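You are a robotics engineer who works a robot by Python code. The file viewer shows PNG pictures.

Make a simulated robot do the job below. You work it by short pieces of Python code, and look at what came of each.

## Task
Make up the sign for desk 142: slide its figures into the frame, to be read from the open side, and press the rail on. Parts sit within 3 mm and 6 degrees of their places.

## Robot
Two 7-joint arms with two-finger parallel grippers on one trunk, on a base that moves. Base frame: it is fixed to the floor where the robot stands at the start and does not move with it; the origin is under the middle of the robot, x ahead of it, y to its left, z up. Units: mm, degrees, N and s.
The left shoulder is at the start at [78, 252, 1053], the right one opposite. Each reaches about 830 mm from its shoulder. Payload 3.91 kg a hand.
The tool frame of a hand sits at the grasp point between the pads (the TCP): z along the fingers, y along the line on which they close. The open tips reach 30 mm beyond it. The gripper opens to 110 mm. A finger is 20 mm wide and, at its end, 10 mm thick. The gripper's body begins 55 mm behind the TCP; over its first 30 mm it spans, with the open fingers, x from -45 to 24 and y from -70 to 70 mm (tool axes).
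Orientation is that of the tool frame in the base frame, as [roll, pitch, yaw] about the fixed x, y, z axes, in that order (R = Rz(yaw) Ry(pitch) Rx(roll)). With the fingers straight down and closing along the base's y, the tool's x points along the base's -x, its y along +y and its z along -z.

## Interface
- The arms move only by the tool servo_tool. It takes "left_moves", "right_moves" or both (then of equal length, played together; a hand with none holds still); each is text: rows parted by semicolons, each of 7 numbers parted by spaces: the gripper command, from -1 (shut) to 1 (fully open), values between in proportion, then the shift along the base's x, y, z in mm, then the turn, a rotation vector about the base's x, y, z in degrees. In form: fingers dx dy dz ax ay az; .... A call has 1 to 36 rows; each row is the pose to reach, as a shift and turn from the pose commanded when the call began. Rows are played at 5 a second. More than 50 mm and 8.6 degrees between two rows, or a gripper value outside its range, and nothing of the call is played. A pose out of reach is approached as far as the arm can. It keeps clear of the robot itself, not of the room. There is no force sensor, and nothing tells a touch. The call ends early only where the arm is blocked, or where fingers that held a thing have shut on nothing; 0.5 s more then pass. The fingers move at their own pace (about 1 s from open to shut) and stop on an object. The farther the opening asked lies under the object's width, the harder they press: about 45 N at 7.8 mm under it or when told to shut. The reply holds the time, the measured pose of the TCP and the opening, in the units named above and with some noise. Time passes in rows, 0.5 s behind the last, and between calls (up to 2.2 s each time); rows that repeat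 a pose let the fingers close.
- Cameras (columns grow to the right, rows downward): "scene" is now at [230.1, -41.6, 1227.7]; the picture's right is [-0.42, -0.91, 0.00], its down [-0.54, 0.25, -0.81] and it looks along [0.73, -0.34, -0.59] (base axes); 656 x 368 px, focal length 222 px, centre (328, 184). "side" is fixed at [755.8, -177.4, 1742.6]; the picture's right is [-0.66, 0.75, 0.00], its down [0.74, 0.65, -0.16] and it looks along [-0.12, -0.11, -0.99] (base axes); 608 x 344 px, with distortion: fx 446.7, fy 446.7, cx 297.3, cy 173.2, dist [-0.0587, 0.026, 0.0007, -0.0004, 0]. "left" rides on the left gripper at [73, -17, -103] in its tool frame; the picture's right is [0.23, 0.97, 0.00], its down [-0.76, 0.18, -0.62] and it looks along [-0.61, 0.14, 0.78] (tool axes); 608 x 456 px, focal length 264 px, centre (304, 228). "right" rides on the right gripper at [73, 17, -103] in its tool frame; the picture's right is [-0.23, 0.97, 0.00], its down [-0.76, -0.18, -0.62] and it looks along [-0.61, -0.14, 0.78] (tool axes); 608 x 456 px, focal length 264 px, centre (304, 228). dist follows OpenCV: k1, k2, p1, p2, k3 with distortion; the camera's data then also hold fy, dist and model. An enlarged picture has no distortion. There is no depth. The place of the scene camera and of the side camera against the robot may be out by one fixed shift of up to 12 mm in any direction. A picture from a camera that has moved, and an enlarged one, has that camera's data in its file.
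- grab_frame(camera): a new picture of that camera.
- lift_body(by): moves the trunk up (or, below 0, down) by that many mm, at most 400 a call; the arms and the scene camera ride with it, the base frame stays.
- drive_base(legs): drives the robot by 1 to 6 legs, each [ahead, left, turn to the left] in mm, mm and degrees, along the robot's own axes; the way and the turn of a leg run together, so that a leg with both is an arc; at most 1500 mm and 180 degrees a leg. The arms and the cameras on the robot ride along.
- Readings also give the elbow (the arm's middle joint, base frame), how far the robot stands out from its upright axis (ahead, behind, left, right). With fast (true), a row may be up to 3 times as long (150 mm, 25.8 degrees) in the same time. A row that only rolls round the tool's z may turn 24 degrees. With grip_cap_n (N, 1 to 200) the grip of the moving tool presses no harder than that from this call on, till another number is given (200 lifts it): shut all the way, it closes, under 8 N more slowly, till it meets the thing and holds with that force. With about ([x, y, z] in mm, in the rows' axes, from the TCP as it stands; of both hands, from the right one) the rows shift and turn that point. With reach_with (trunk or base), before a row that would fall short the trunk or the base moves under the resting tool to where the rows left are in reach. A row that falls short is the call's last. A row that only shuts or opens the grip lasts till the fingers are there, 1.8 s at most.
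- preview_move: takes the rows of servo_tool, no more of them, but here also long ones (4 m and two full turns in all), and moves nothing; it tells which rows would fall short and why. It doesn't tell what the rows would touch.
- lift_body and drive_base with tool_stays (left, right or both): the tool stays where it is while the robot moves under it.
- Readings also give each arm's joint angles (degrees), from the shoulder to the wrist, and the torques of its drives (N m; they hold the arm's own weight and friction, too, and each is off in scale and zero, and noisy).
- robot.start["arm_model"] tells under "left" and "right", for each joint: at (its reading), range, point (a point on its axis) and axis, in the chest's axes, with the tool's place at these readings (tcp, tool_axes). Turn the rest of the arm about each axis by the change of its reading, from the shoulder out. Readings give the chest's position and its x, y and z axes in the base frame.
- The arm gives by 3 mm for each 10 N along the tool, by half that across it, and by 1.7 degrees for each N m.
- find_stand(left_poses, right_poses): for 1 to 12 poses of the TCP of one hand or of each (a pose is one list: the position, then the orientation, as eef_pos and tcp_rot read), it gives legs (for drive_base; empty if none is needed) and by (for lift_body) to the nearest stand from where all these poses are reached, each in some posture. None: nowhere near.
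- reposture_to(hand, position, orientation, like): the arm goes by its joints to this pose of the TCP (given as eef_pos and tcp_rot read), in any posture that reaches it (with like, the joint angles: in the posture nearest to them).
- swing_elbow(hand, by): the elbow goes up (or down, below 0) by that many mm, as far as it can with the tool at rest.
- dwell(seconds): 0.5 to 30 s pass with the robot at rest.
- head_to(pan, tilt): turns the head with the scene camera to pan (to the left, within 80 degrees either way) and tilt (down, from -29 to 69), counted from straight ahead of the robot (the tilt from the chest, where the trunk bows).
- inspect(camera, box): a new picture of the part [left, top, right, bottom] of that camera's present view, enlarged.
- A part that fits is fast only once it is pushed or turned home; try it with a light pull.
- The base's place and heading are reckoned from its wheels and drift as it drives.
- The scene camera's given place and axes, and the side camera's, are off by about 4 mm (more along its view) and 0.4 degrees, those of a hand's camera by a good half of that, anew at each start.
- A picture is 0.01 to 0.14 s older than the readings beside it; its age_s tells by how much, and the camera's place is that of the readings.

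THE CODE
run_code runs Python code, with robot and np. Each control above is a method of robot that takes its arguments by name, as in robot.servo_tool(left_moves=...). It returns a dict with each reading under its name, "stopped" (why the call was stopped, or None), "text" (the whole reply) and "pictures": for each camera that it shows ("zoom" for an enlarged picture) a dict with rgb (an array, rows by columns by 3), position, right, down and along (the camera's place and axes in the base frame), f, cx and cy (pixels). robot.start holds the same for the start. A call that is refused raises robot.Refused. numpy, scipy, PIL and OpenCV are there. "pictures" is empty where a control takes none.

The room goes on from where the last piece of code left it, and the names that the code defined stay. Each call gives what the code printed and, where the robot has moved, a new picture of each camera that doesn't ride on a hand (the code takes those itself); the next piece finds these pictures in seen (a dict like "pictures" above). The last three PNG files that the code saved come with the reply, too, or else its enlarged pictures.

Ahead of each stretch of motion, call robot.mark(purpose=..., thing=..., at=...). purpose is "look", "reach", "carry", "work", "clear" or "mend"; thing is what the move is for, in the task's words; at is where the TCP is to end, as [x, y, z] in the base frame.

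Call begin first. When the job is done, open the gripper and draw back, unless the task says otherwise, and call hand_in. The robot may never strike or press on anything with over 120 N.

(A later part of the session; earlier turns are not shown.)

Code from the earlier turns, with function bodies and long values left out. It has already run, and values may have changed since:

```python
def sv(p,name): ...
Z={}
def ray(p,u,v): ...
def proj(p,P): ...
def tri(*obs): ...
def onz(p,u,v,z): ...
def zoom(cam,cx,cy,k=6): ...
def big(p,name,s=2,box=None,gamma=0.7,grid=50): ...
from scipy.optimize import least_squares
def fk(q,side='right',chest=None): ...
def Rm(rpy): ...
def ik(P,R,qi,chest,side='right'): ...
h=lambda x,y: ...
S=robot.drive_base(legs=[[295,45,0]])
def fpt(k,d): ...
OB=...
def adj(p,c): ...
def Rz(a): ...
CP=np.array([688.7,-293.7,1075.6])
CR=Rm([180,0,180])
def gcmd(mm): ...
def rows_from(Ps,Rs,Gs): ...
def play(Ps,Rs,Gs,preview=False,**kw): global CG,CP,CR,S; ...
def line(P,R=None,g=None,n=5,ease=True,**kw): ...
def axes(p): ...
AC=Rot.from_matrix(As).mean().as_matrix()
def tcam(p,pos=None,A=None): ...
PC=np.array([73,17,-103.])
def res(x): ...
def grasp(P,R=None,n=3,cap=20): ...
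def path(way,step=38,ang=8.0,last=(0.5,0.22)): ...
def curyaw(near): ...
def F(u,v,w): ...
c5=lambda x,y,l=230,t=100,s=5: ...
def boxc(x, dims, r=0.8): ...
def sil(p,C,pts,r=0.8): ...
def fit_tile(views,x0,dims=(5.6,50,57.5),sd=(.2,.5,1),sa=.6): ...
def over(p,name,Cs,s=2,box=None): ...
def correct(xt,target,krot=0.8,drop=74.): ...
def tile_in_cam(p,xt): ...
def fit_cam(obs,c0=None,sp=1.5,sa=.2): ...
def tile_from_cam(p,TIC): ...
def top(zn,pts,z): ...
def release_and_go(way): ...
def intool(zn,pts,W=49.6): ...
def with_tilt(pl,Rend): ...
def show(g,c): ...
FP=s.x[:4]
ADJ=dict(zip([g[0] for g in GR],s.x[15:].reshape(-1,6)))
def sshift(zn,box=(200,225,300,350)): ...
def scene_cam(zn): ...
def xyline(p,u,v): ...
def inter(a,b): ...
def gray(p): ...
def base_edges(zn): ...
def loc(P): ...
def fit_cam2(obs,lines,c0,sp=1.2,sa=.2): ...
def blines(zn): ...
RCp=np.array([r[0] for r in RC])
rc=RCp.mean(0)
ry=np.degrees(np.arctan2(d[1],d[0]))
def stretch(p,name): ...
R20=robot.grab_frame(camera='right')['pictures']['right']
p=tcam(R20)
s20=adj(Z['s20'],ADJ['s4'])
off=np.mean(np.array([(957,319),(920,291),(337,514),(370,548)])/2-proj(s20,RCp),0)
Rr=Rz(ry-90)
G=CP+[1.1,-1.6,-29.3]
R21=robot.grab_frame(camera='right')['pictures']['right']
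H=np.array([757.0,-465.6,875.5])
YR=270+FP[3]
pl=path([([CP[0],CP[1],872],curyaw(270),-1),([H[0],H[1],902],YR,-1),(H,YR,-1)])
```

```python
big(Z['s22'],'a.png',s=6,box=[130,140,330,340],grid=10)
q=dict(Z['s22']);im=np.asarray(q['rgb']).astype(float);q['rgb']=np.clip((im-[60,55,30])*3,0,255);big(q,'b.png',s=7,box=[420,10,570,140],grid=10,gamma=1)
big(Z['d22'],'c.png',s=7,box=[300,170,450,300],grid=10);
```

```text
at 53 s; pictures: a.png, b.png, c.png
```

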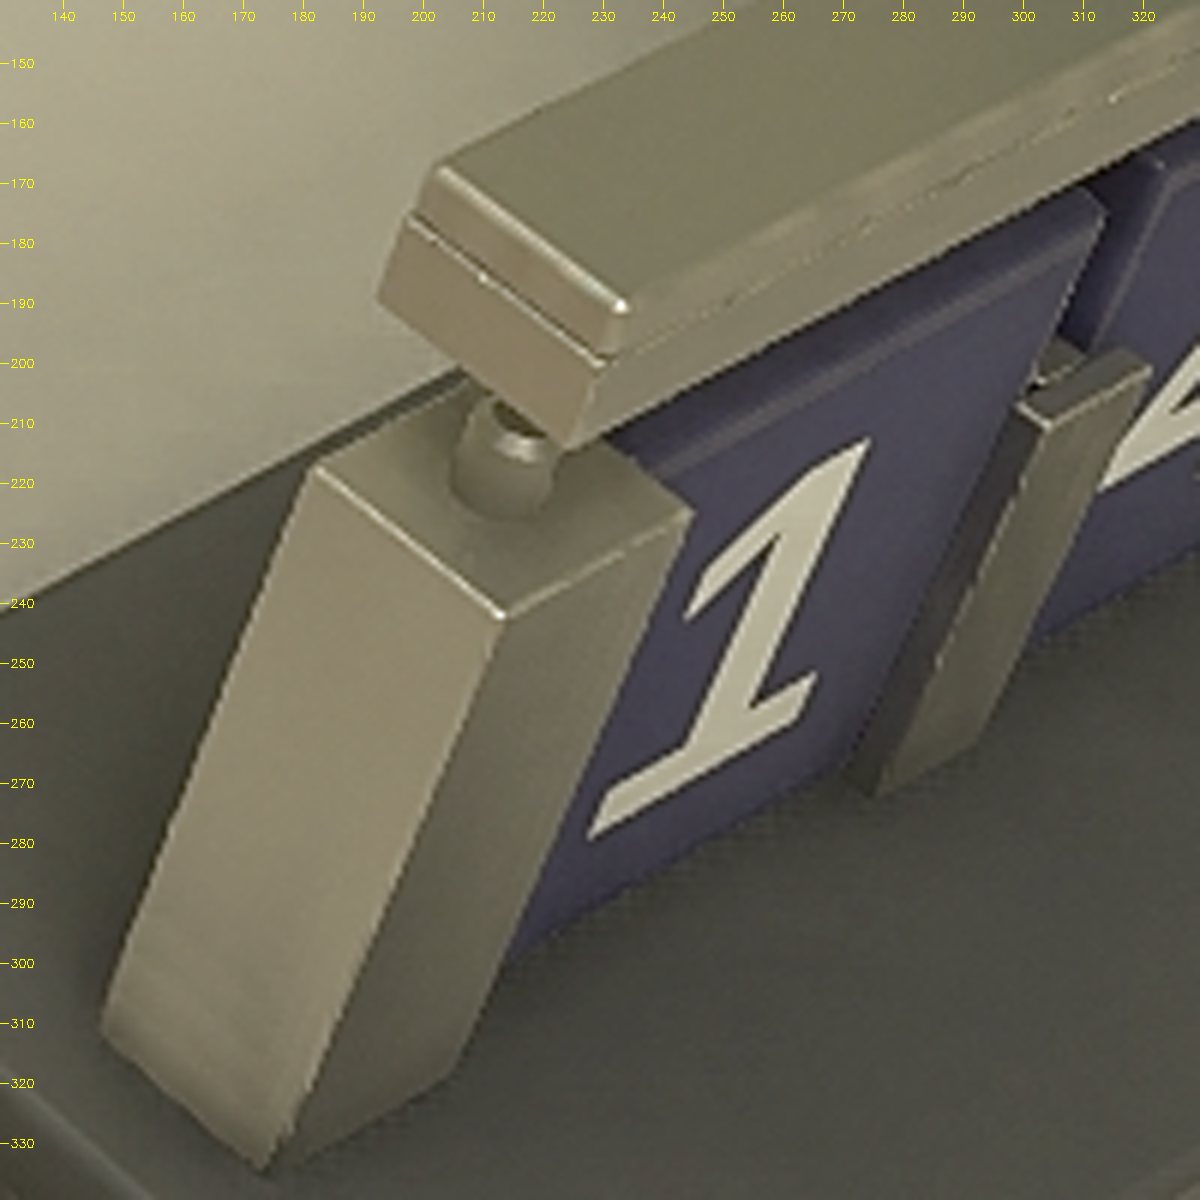

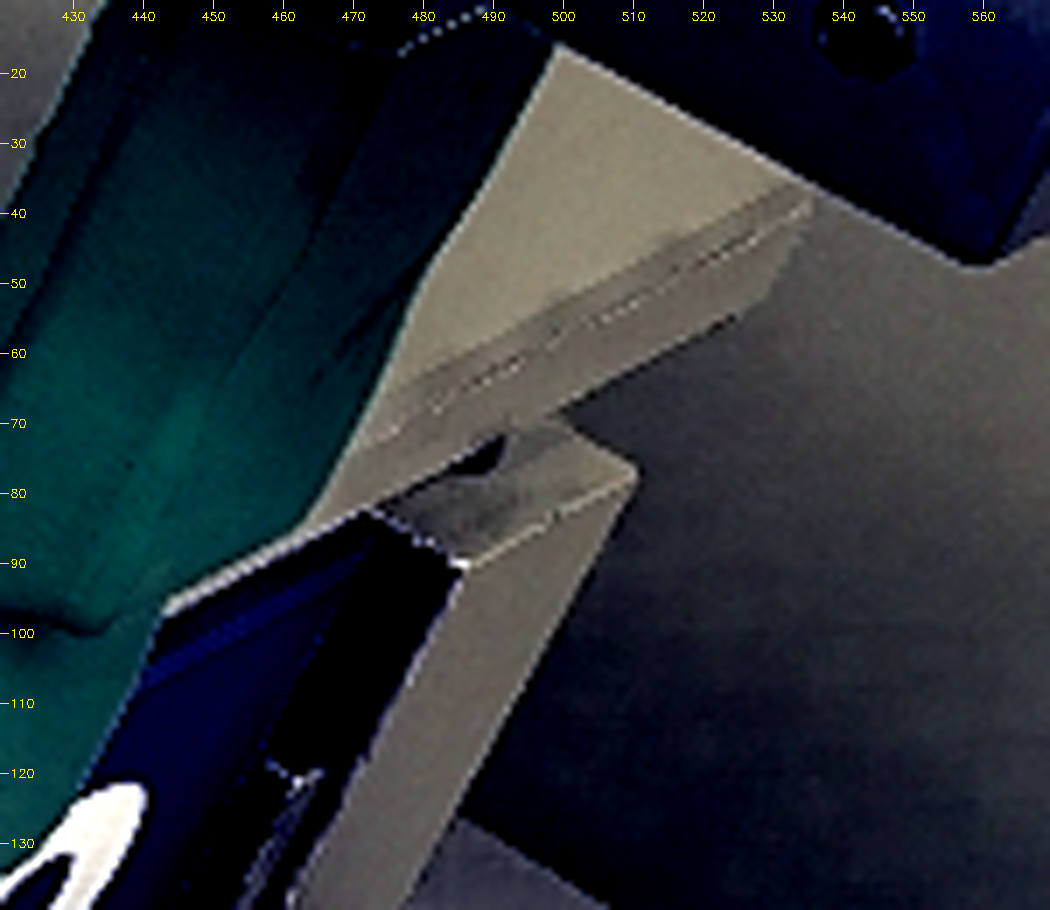

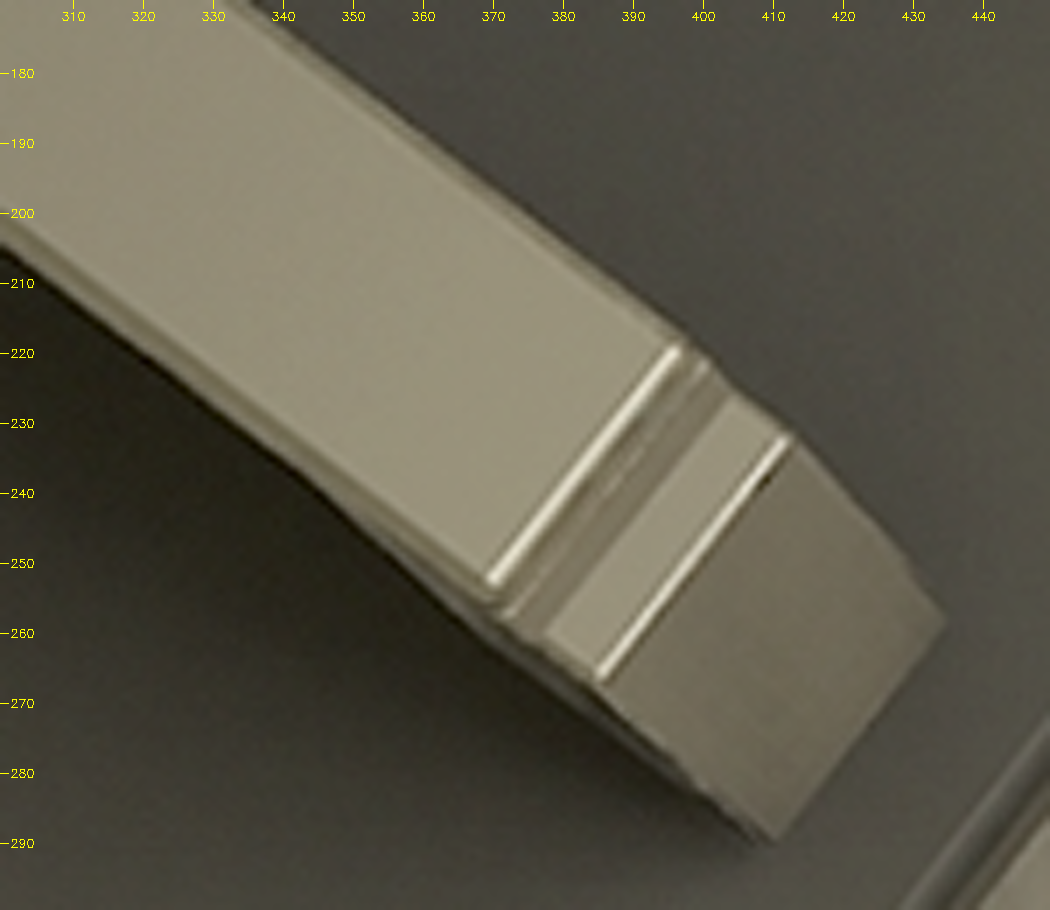

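```python
A6=lambda x,y:c5(x,y,130,140,6);B7=lambda x,y:c5(x,y,420,10,7);C7=lambda x,y:c5(x,y,300,170,7)
OB['s22']=[('s22',{'PL:nl':A6(501,618),'PL:nr':A6(696,513),'PL:fl':A6(308,466),'PL:fl0':A6(98,1034),'PL:nl0':A6(265,1174),'T1:nl':A6(1045,428),'T1:nr':A6(1154,370),'T1:ml':A6(1013,404),'T1:mr':A6(1122,345),'PR:nl':B7(466,569),'PR:nr':B7(642,471),'T2:nl':(772,332),'T2:nr':(805,313)})]
cs=fit_cam(OB['s22'],ADJ['s4'],sp=1,sa=.15);ps=adj(Z['s22'],cs)
OB['d22']=[('d22',{'PL:nl':C7(793,435),'PL:fl':C7(599,686),'PL:nl0':C7(948,620),'PL:fl0':C7(775,844)})]
cd=fit_cam(OB['d22'],ADJ['side'],sp=.3,sa=.02);pd_=adj(Z['d22'],cd)
OB['r22']=[('r22',{'PR:nl0':(696,79),'ER:ni0':(688,143),'ER:no0':(678,86),'T2:nr0':(823,752)})]
chh=fit_cam2(OB['r22'],blines('r22'),ADJ['r10']);ph=adj(Z['r22'],chh)
Rs_=[A6(*k) for k in[(470,140),(720,16),(420,195),(385,278),(400,322),(545,432),(600,433),(900,275),(1180,128)]]+[B7(*k) for k in[(200,604),(620,378),(730,320),(785,260),(800,235)]]+[(640,213),(800,134)]
Rd_=[C7(*k) for k in[(265,10),(480,172),(660,312),(10,252),(280,458),(560,616),(720,412)]]+[(440,161),(380,238)]
Rh_=[(234,5),(372,455),(513,905),(624,5),(727,455),(829,905)]
def fit_rail(views,x0):
    dims=(15.5,200.8,14.3);sd=(.15,.4,.5)
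    def f(x):
        C=boxc(x,x[6:9],.5);o=list((x[6:9]-dims)/np.array(sd))+list((x[3:6]-x0[3:6])/.5)
        for p,pts in views:o+=[v/.6 for v in sil(p,C,pts,.5)]
        return np.array(o)
    s=least_squares(f,np.r_[x0,dims]);cov=np.linalg.inv(s.jac.T@s.jac)
    print('rail',s.x,'\n  sd',np.sqrt(np.diag(cov)),'res',s.fun.round(1));return s.x
xr=fit_rail([(ps,Rs_),(pd_,Rd_),(ph,Rh_)],np.array([0,0,69,0,0,0.]))
```

```text
cam [-9.97  4.28 -2.6   0.16  0.24  0.27] rms 0.71 max 1.8
cam [  6.36   4.82 -11.82   0.     0.04   0.44] rms 0.76 max 1.7
cam [ 0.91 -1.28  1.72 -0.1  -0.23  0.08] res [ 0.7 -0.2  0.3  0.  -0.1  0.3 -0.6  1.1  0.5 -1.3 -1.   0.2  0.4  0.2  0.4  0.1 -0.1  0.3  0.1]
rail [ -0.23  -0.81  72.42   0.01   0.13  -0.4   15.92 201.05  13.52] 
  sd [0.06 0.21 0.22 0.14 0.33 0.04 0.08 0.34 0.29] res [ 2.8  0.6 -1.6  0.   0.3 -0.8 -0.5 -1.2 -1.7 -0.9 -0.7 -1.2 -0.8 -0.4  0.2  0.2 -0.1  0.   0.5  0.8 -0.3 -1.8 -0.3  0.  -0.5  2.1  2.   1.4  1.1  1.1 -0.1
  0.4  1.2  0.2 -1.2  0.5  2. ]
at 53 s; pictures: none, as the robot has not moved
```

```python
RIC=tile_in_cam(ph,xr);print('rail in tool',PC+AC@RIC[0],'cam-cmd z',ph['position'][2]-CP[2])
x_=xr.copy();x_[3:5]=0
P,R=correct(x_,[0.05,0,65.6],krot=1.0,drop=32)
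robot.mark(purpose='carry',thing='rail',at=[float(v) for v in P])
line(P,R,n=2)
Z['s23']=zoom('scene',452,218,6);big(Z['s23'],'a.png',s=6,box=[130,140,330,340],grid=10)
Z['d23']=zoom('side',215,165,6);big(Z['d23'],'b.png',s=7,box=[300,170,450,300],grid=10)
Z['r23']=zoom('right',275,55,4);big(Z['r23'],'c.png');
```

```text
rail in tool [-1.28 -0.32 32.14] cam-cmd z 104.51646334068232
stopped None | cmd [ 757.21 -464.77  868.68] [180.     0.   -84.66] | read [757.1, -465.3, 868.6] [179.9, -0.1, -84.9] gap 15.3
  q [-37.8, 99.1, 69.1, 99.7, 92.6, -88.0, -77.1] tau [10.48, 4.66, 8.42, -0.62, 0.04, 0.08, 0.03] elbow [454.1, -529.8, 1067.9] chest [361.9, 44.9, 1064.2]
at 54 s; pictures: scene, side, a.png, b.png, c.png
```

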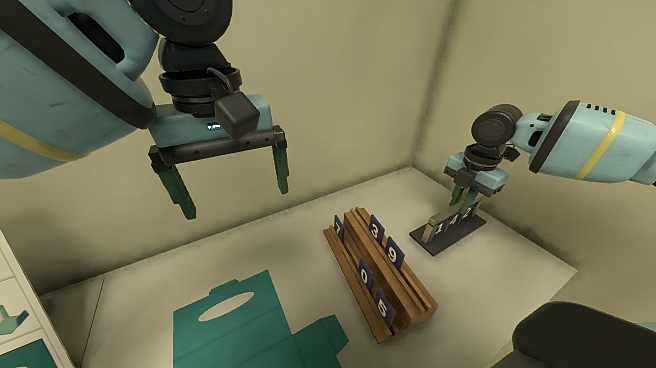

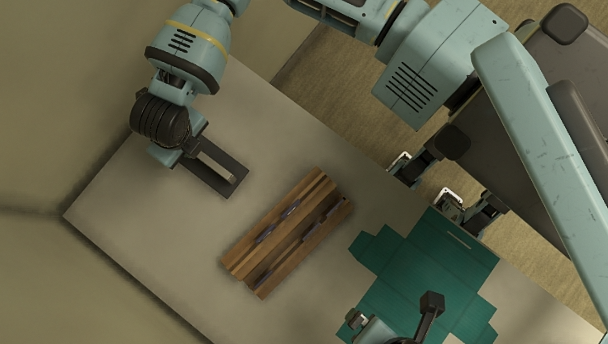

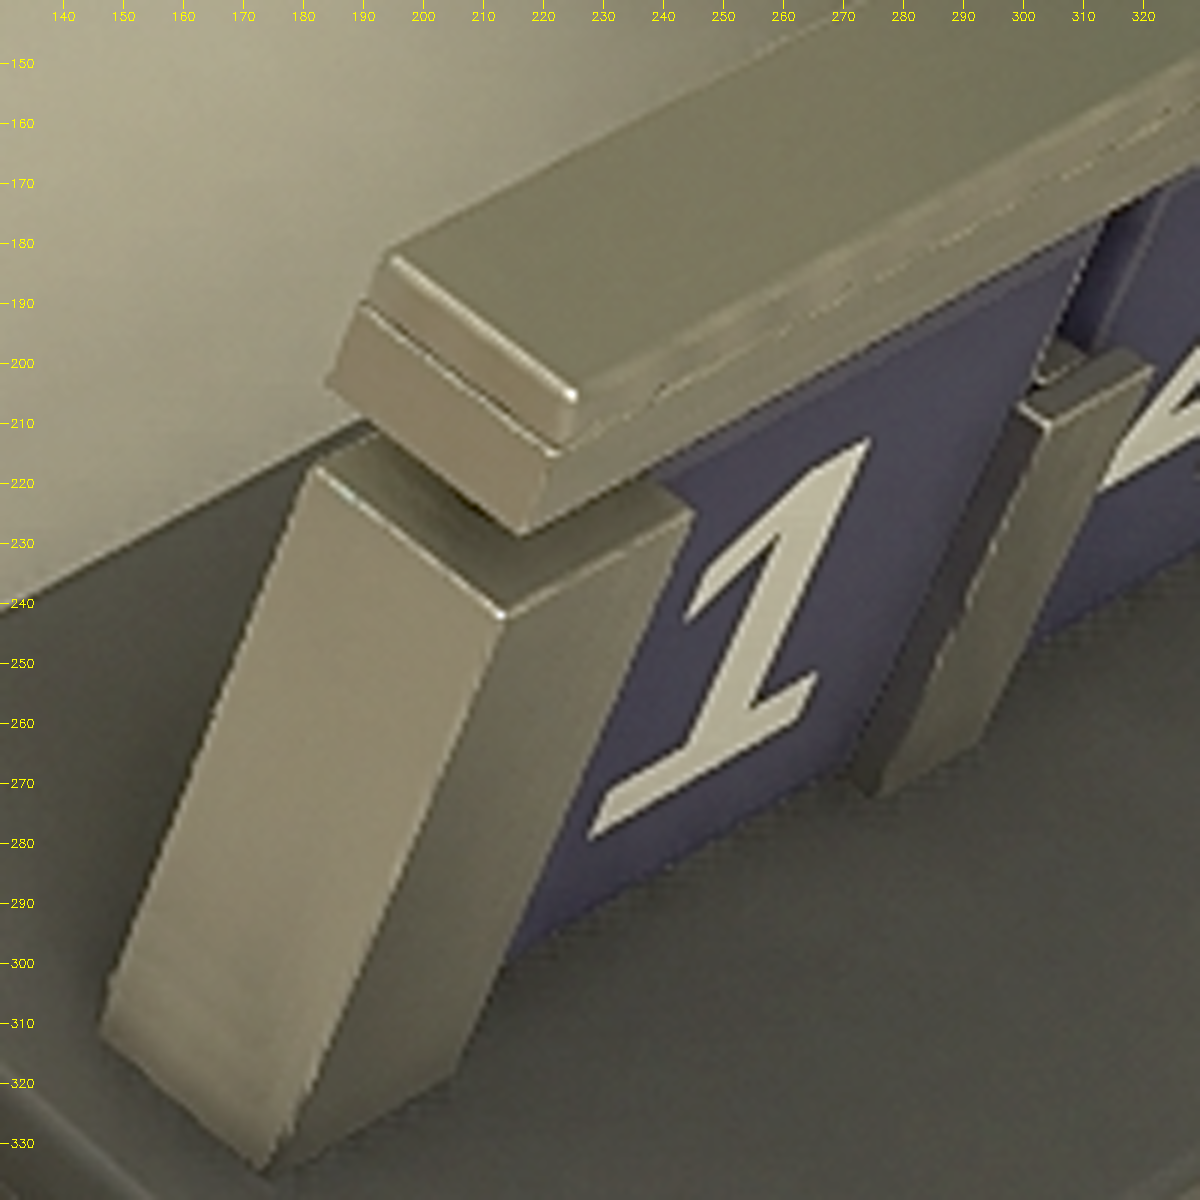

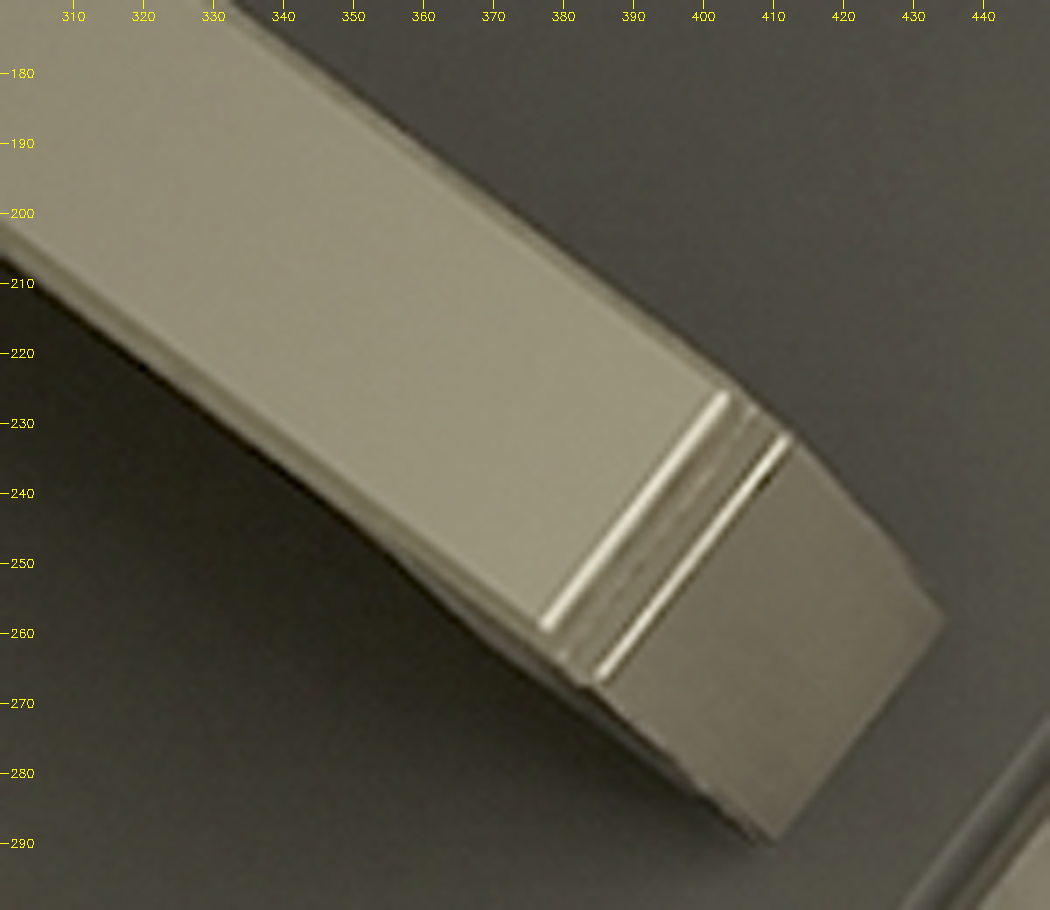

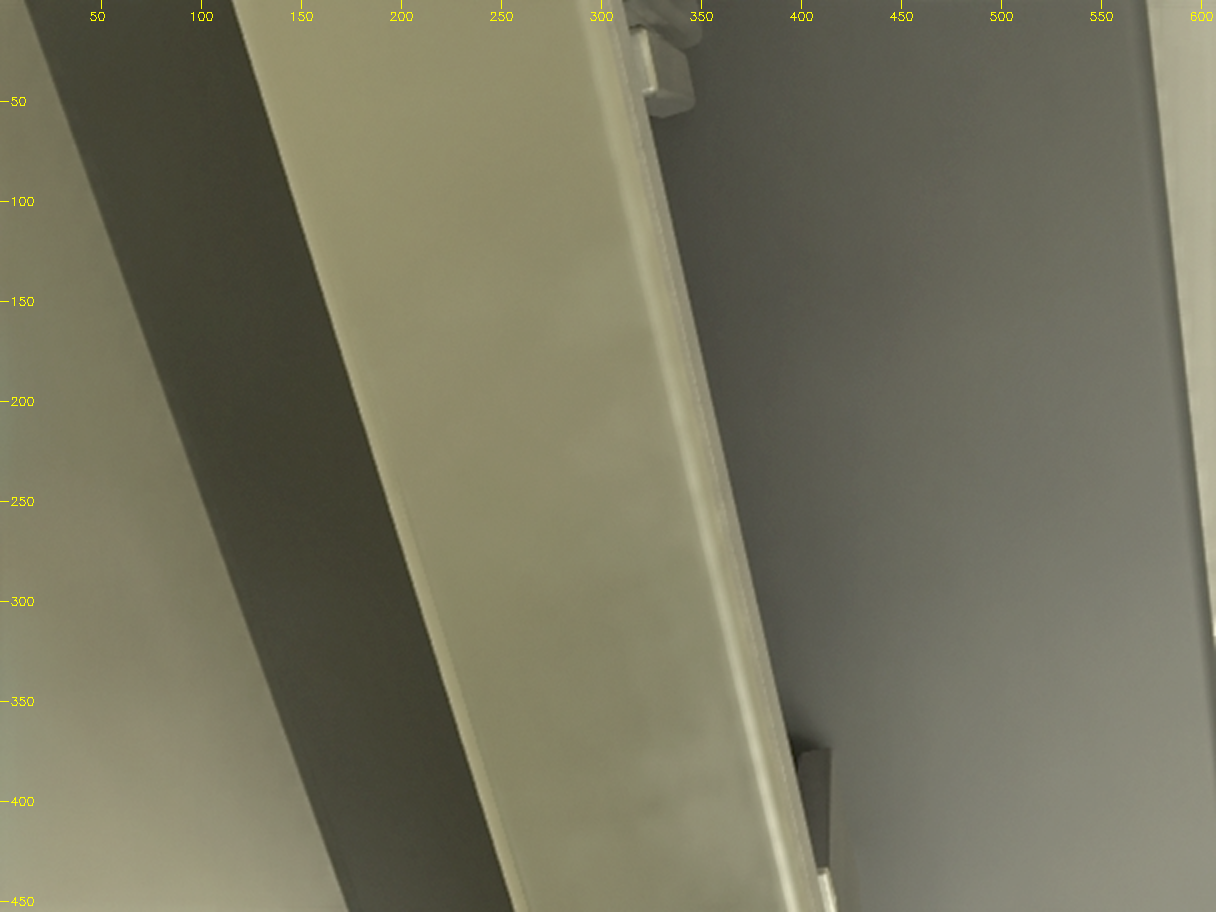

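```python
def samecam(zn,ref):
    p=dict(Z[zn])
    for k in('position','right','down','along'):p[k]=ref[k]
    return p
ps2=samecam('s23',ps);pd2=samecam('d23',pd_)
OB['r23']=[('r23',{'PR:nl0':(703,41),'ER:ni0':(695,107),'ER:no0':(686,49),'ER:ni':(659,93),'ER:no':(646,26),'T2:nr0':(831,746),'T2:mr0':(800,753),'T2:nr':(830,867)})]
chh=fit_cam2(OB['r23'],blines('r23'),ADJ['r10']);ph=adj(Z['r23'],chh)
Rs2=[A6(*k) for k in[(420,230),(700,90),(370,282),(335,362),(350,408),(498,522),(555,522),(860,358),(1180,178)]]
Rd2=[C7(*k) for k in[(245,10),(480,187),(700,357),(10,260),(330,502)]]
xr=fit_rail([(ps2,Rs2),(pd2,Rd2),(ph,Rh_)],np.array([0,0,65,0,0,0.]))
print(tile_from_cam(ph,RIC))
print('end glint moved by',loc(onz(pd2,*(np.array(C7(634,511))/2),FP[2]+xr[2]+13.2))-loc(onz(pd_,*(np.array(C7(584,465))/2),FP[2]+72.42+13.2)))
q=dict(Z['s23']);im=np.asarray(q['rgb']).astype(float);q['rgb']=np.clip((im-[60,55,30])*3,0,255);big(q,'b.png',s=7,box=[420,10,570,140],grid=10,gamma=1);
```

```text
cam [ 0.5  -0.95  0.99  0.04 -0.27 -0.04] res [ 0.3  0.1 -0.3  0.7 -0.3 -0.3  0.2  1.   0.8 -0.6 -1.5 -0.5  1.2  1.7 -0.8 -2.2  0.3  0.1 -0.7  1.  -0.2  0.3  0.2  0.3  0.8 -0.4 -0.3]
rail [  0.73  -0.09  64.88  -0.43   0.15   0.04  15.86 200.8   13.89] 
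  sd [0.07 0.39 0.48 0.3  0.38 0.05 0.09 0.4  0.35] res [ 2.4 -0.  -0.8 -0.9  0.3  0.1 -0.2 -2.   0.1  1.3 -0.3 -0.6 -0.8  0.5  0.1  0.6  0.5 -0.4  0.7  0.9 -0.4  0.8  0.5 -1.   0.5  1.6]
[ 0.8   0.85 65.38  0.08  0.2   0.01]
end glint moved by [ 0.06  1.65 -7.54]
at 54 s; pictures: b.png
```

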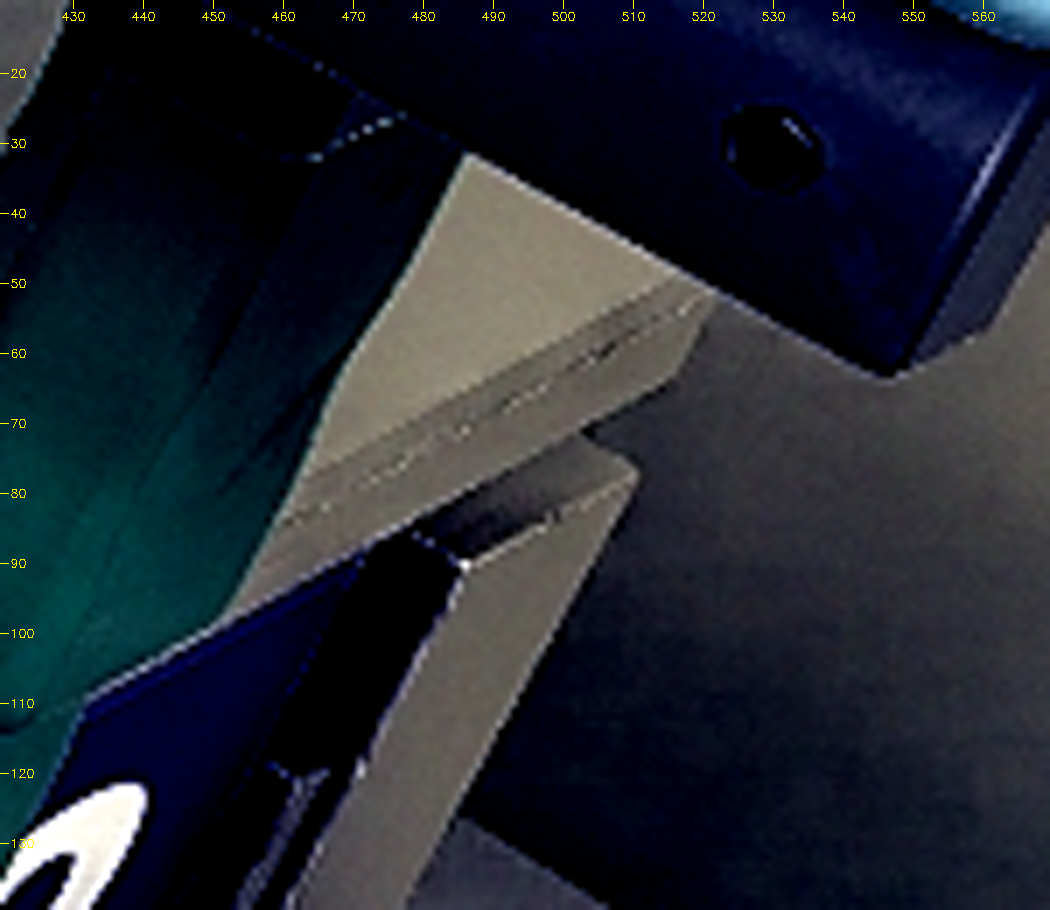

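```python
P=CP+Rz(FP[3])@np.array([-0.65,-0.7,-0.3])
robot.mark(purpose='work',thing='press the rail on',at=[float(v) for v in P-[0,0,7]])
play([P,P-[0,0,1],P-[0,0,2.7],P-[0,0,4.7]],[CR]*4,[-1]*4)
def look(n):
    Z['s%d'%n]=zoom('scene',452,218,6);big(Z['s%d'%n],'a.png',s=3,box=[130,10,560,340])
    Z['d%d'%n]=zoom('side',215,165,6);big(Z['d%d'%n],'b.png',s=7,box=[300,170,450,300],grid=10)
    Z['r%d'%n]=zoom('right',275,55,4);big(Z['r%d'%n],'c.png')
    print('tcp by camera',Z['r%d'%n]['position']-CR@PC)
look(24)
```

```text
stopped None | cmd [ 756.63 -465.52  863.68] [180.     0.   -84.66] | read [757.2, -466.0, 864.6] [180.0, -0.1, -84.9] gap 15.3
  q [-38.1, 99.0, 68.7, 99.6, 92.4, -87.3, -77.3] tau [10.84, 4.79, 8.49, -0.64, 0.05, 0.07, -0.04] elbow [456.8, -529.9, 1066.8] chest [361.8, 44.9, 1064.2]
tcp by camera [ 757.03 -466.53  864.  ]
at 55 s; pictures: scene, side, a.png, b.png, c.png
```

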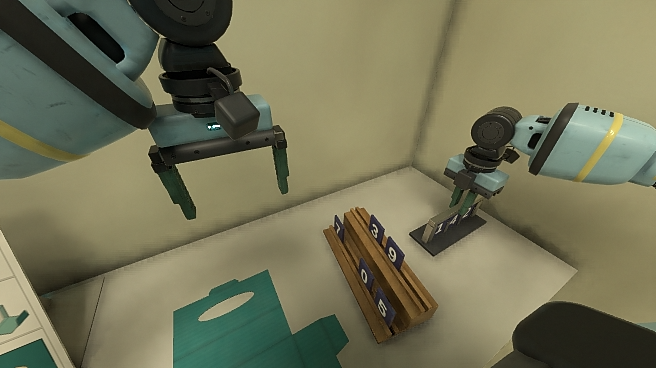

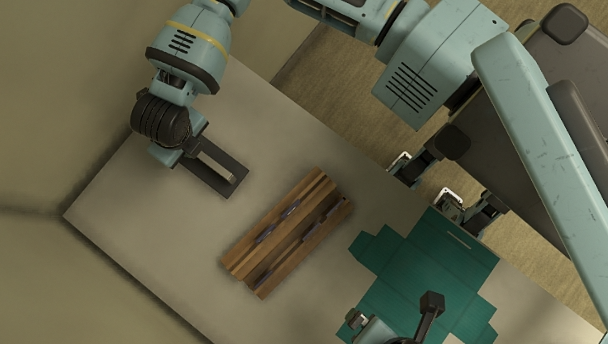

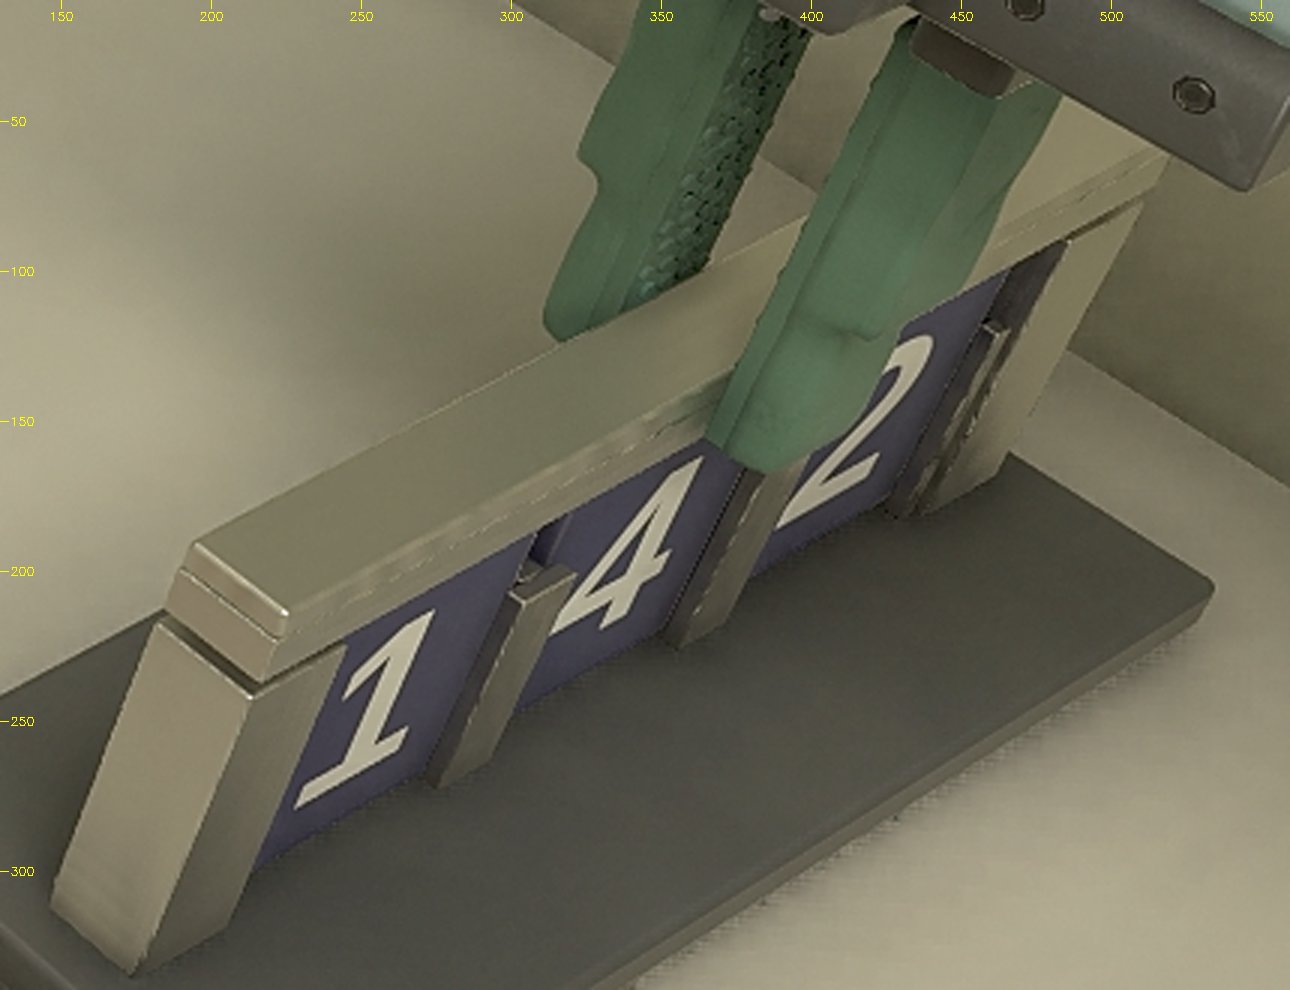

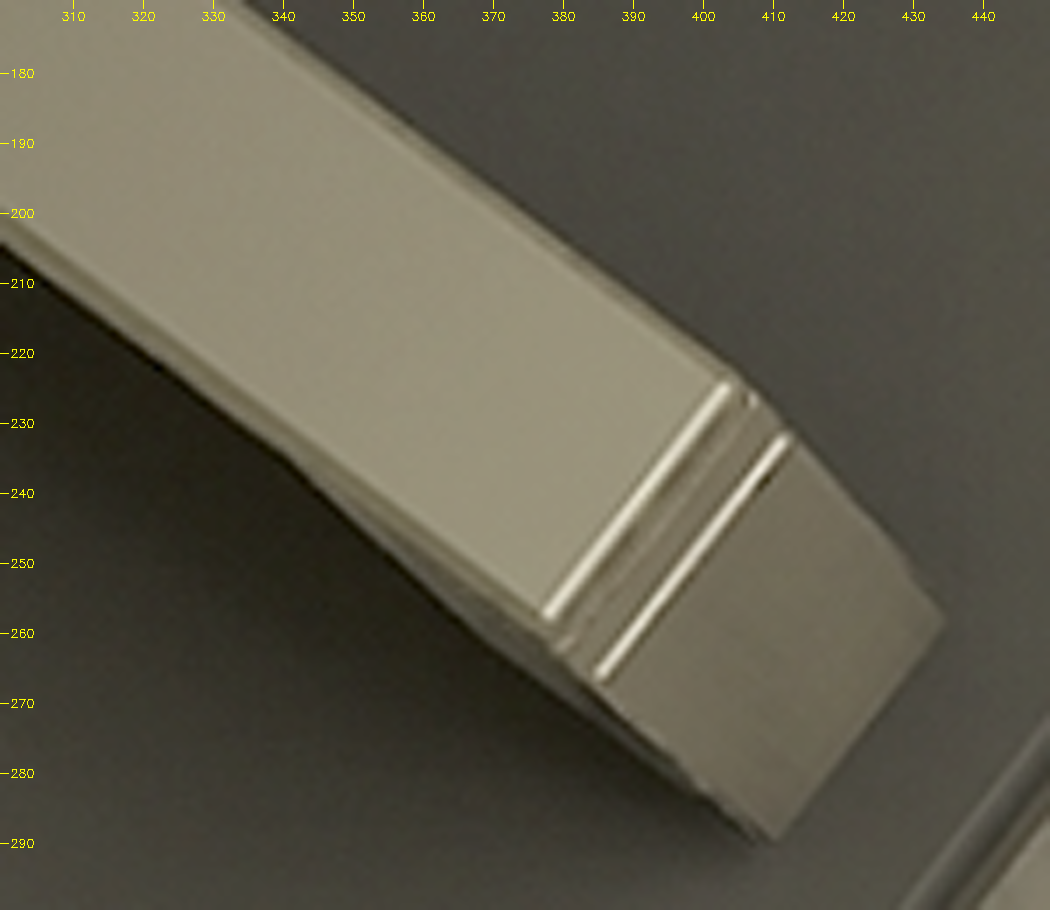

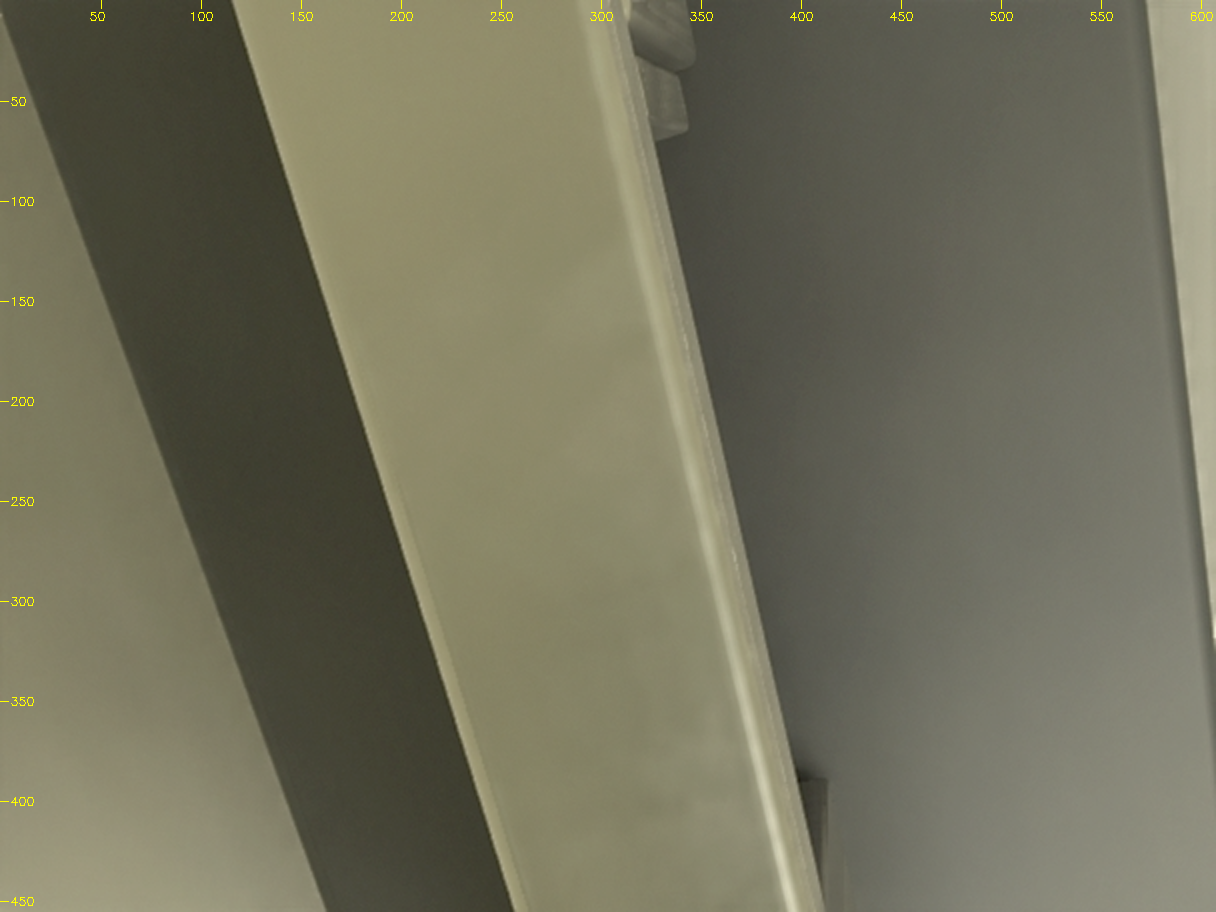

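```python
tau0=np.array(S['right_joint torques']);P0=CP.copy()
def force():
    ch=(np.array(S['chest position']),np.array(S['chest axes']).T);q=np.array(S['right_joint angles'])
    J=np.array([(fk(q+np.eye(7)[i]*.01,chest=ch)[0]-fk(q,chest=ch)[0])/np.radians(.01)/1000 for i in range(7)])
    print('force by the hand, N',np.linalg.lstsq(J,np.array(S['right_joint torques'])-tau0,rcond=None)[0])
robot.mark(purpose='work',thing='press the rail on',at=[float(v) for v in P0-[0,0,2.7]])
play([P0+[0.1,0.2,-d] for d in (2,4.5,7.5,10.5,13.5)],[CR]*5,[-1]*5)
force();look(25)
```

```text
stopped None | cmd [ 756.73 -465.32  850.18] [180.     0.   -84.66] | read [755.7, -465.1, 862.3] [180.0, -0.1, -85.1] gap 15.3
  q [-38.3, 99.1, 68.2, 99.3, 92.3, -86.5, -77.3] tau [2.41, 4.7, 1.39, 0.32, 0.36, 1.09, -0.08] elbow [456.8, -529.9, 1066.8] chest [359.3, 46.9, 1062.7]
force by the hand, N [  4.48   2.98 -24.31]
tcp by camera [ 755.13 -465.93  861.2 ]
at 56 s; pictures: scene, side, a.png, b.png, c.png
```

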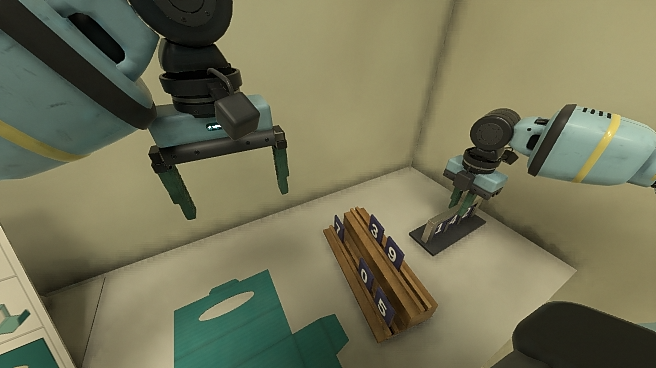

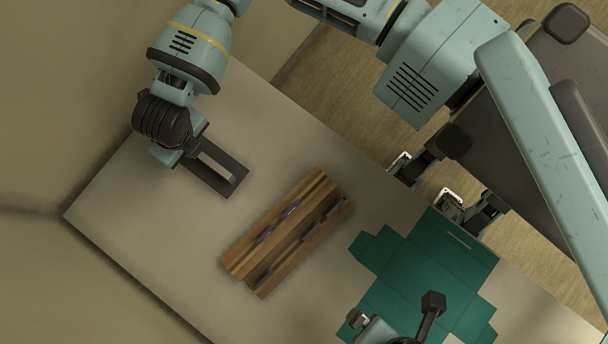

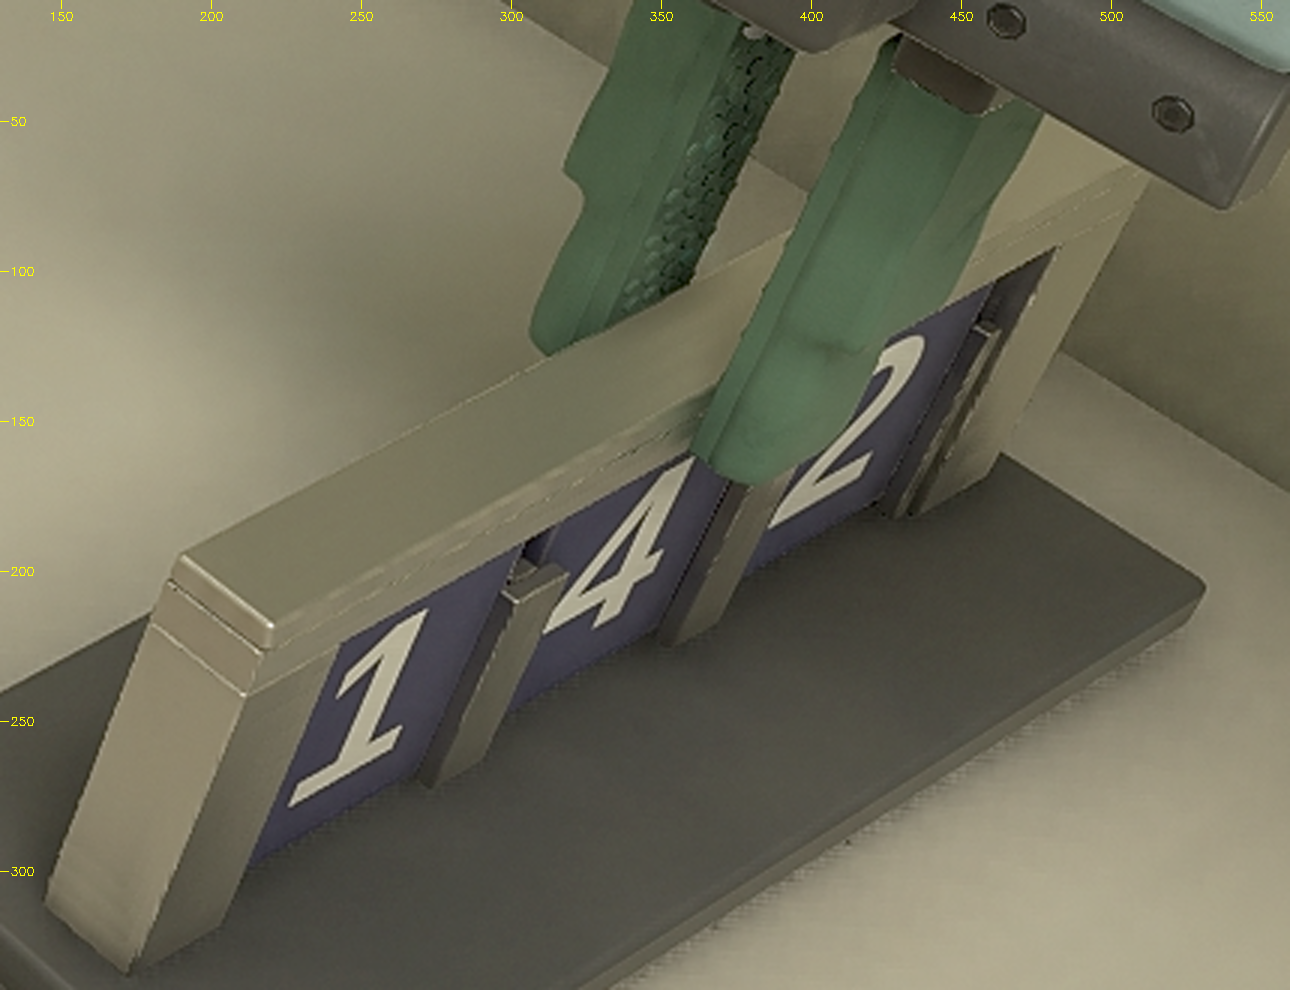

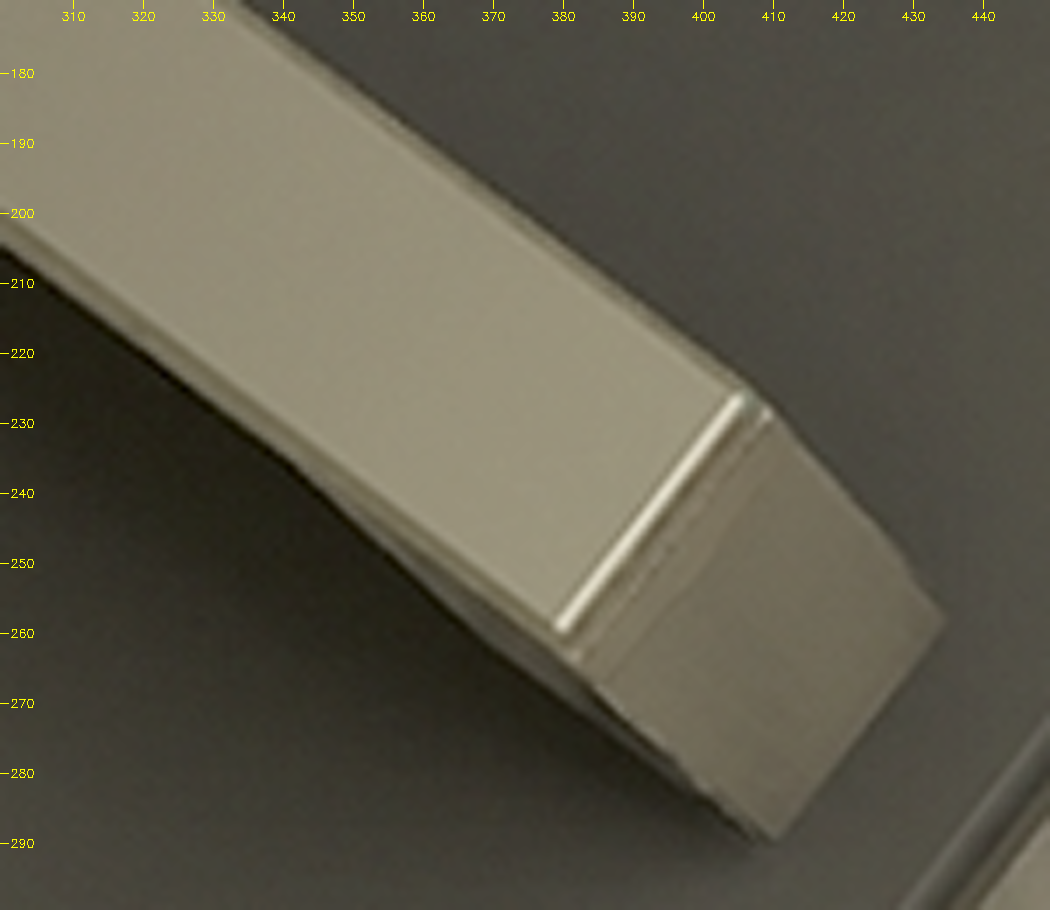

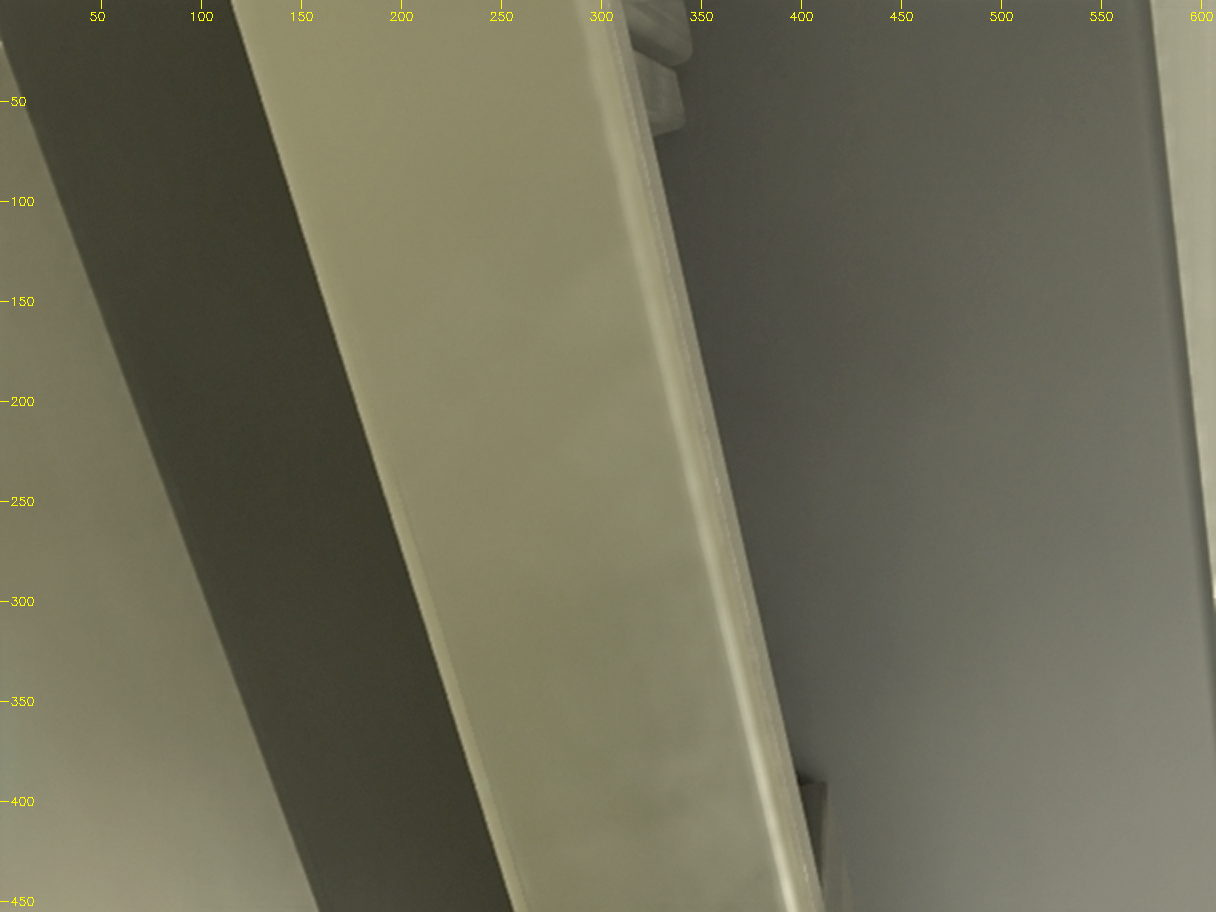

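```python
robot.mark(purpose='work',thing='try the rail with a light pull',at=[float(v) for v in P0-[0,0,2.7]])
play([P0+[0.1,0.2,d] for d in (-8,-3.5,-1,0.2)],[CR]*4,[-1]*4)
force();look(26)
```

```text
stopped None | cmd [ 756.73 -465.32  863.88] [180.     0.   -84.66] | read [755.7, -465.1, 862.3] [180.0, -0.1, -85.1] gap 15.3
  q [-37.7, 98.8, 67.9, 99.8, 92.3, -86.7, -77.1] tau [13.89, 4.56, 10.39, -0.9, -0.16, -0.24, -0.06] elbow [455.9, -531.5, 1067.8] chest [362.0, 45.2, 1063.9]
force by the hand, N [-2.02 -1.35  8.15]
tcp by camera [ 755.23 -466.13  861.1 ]
at 57 s; pictures: scene, side, a.png, b.png, c.png
```

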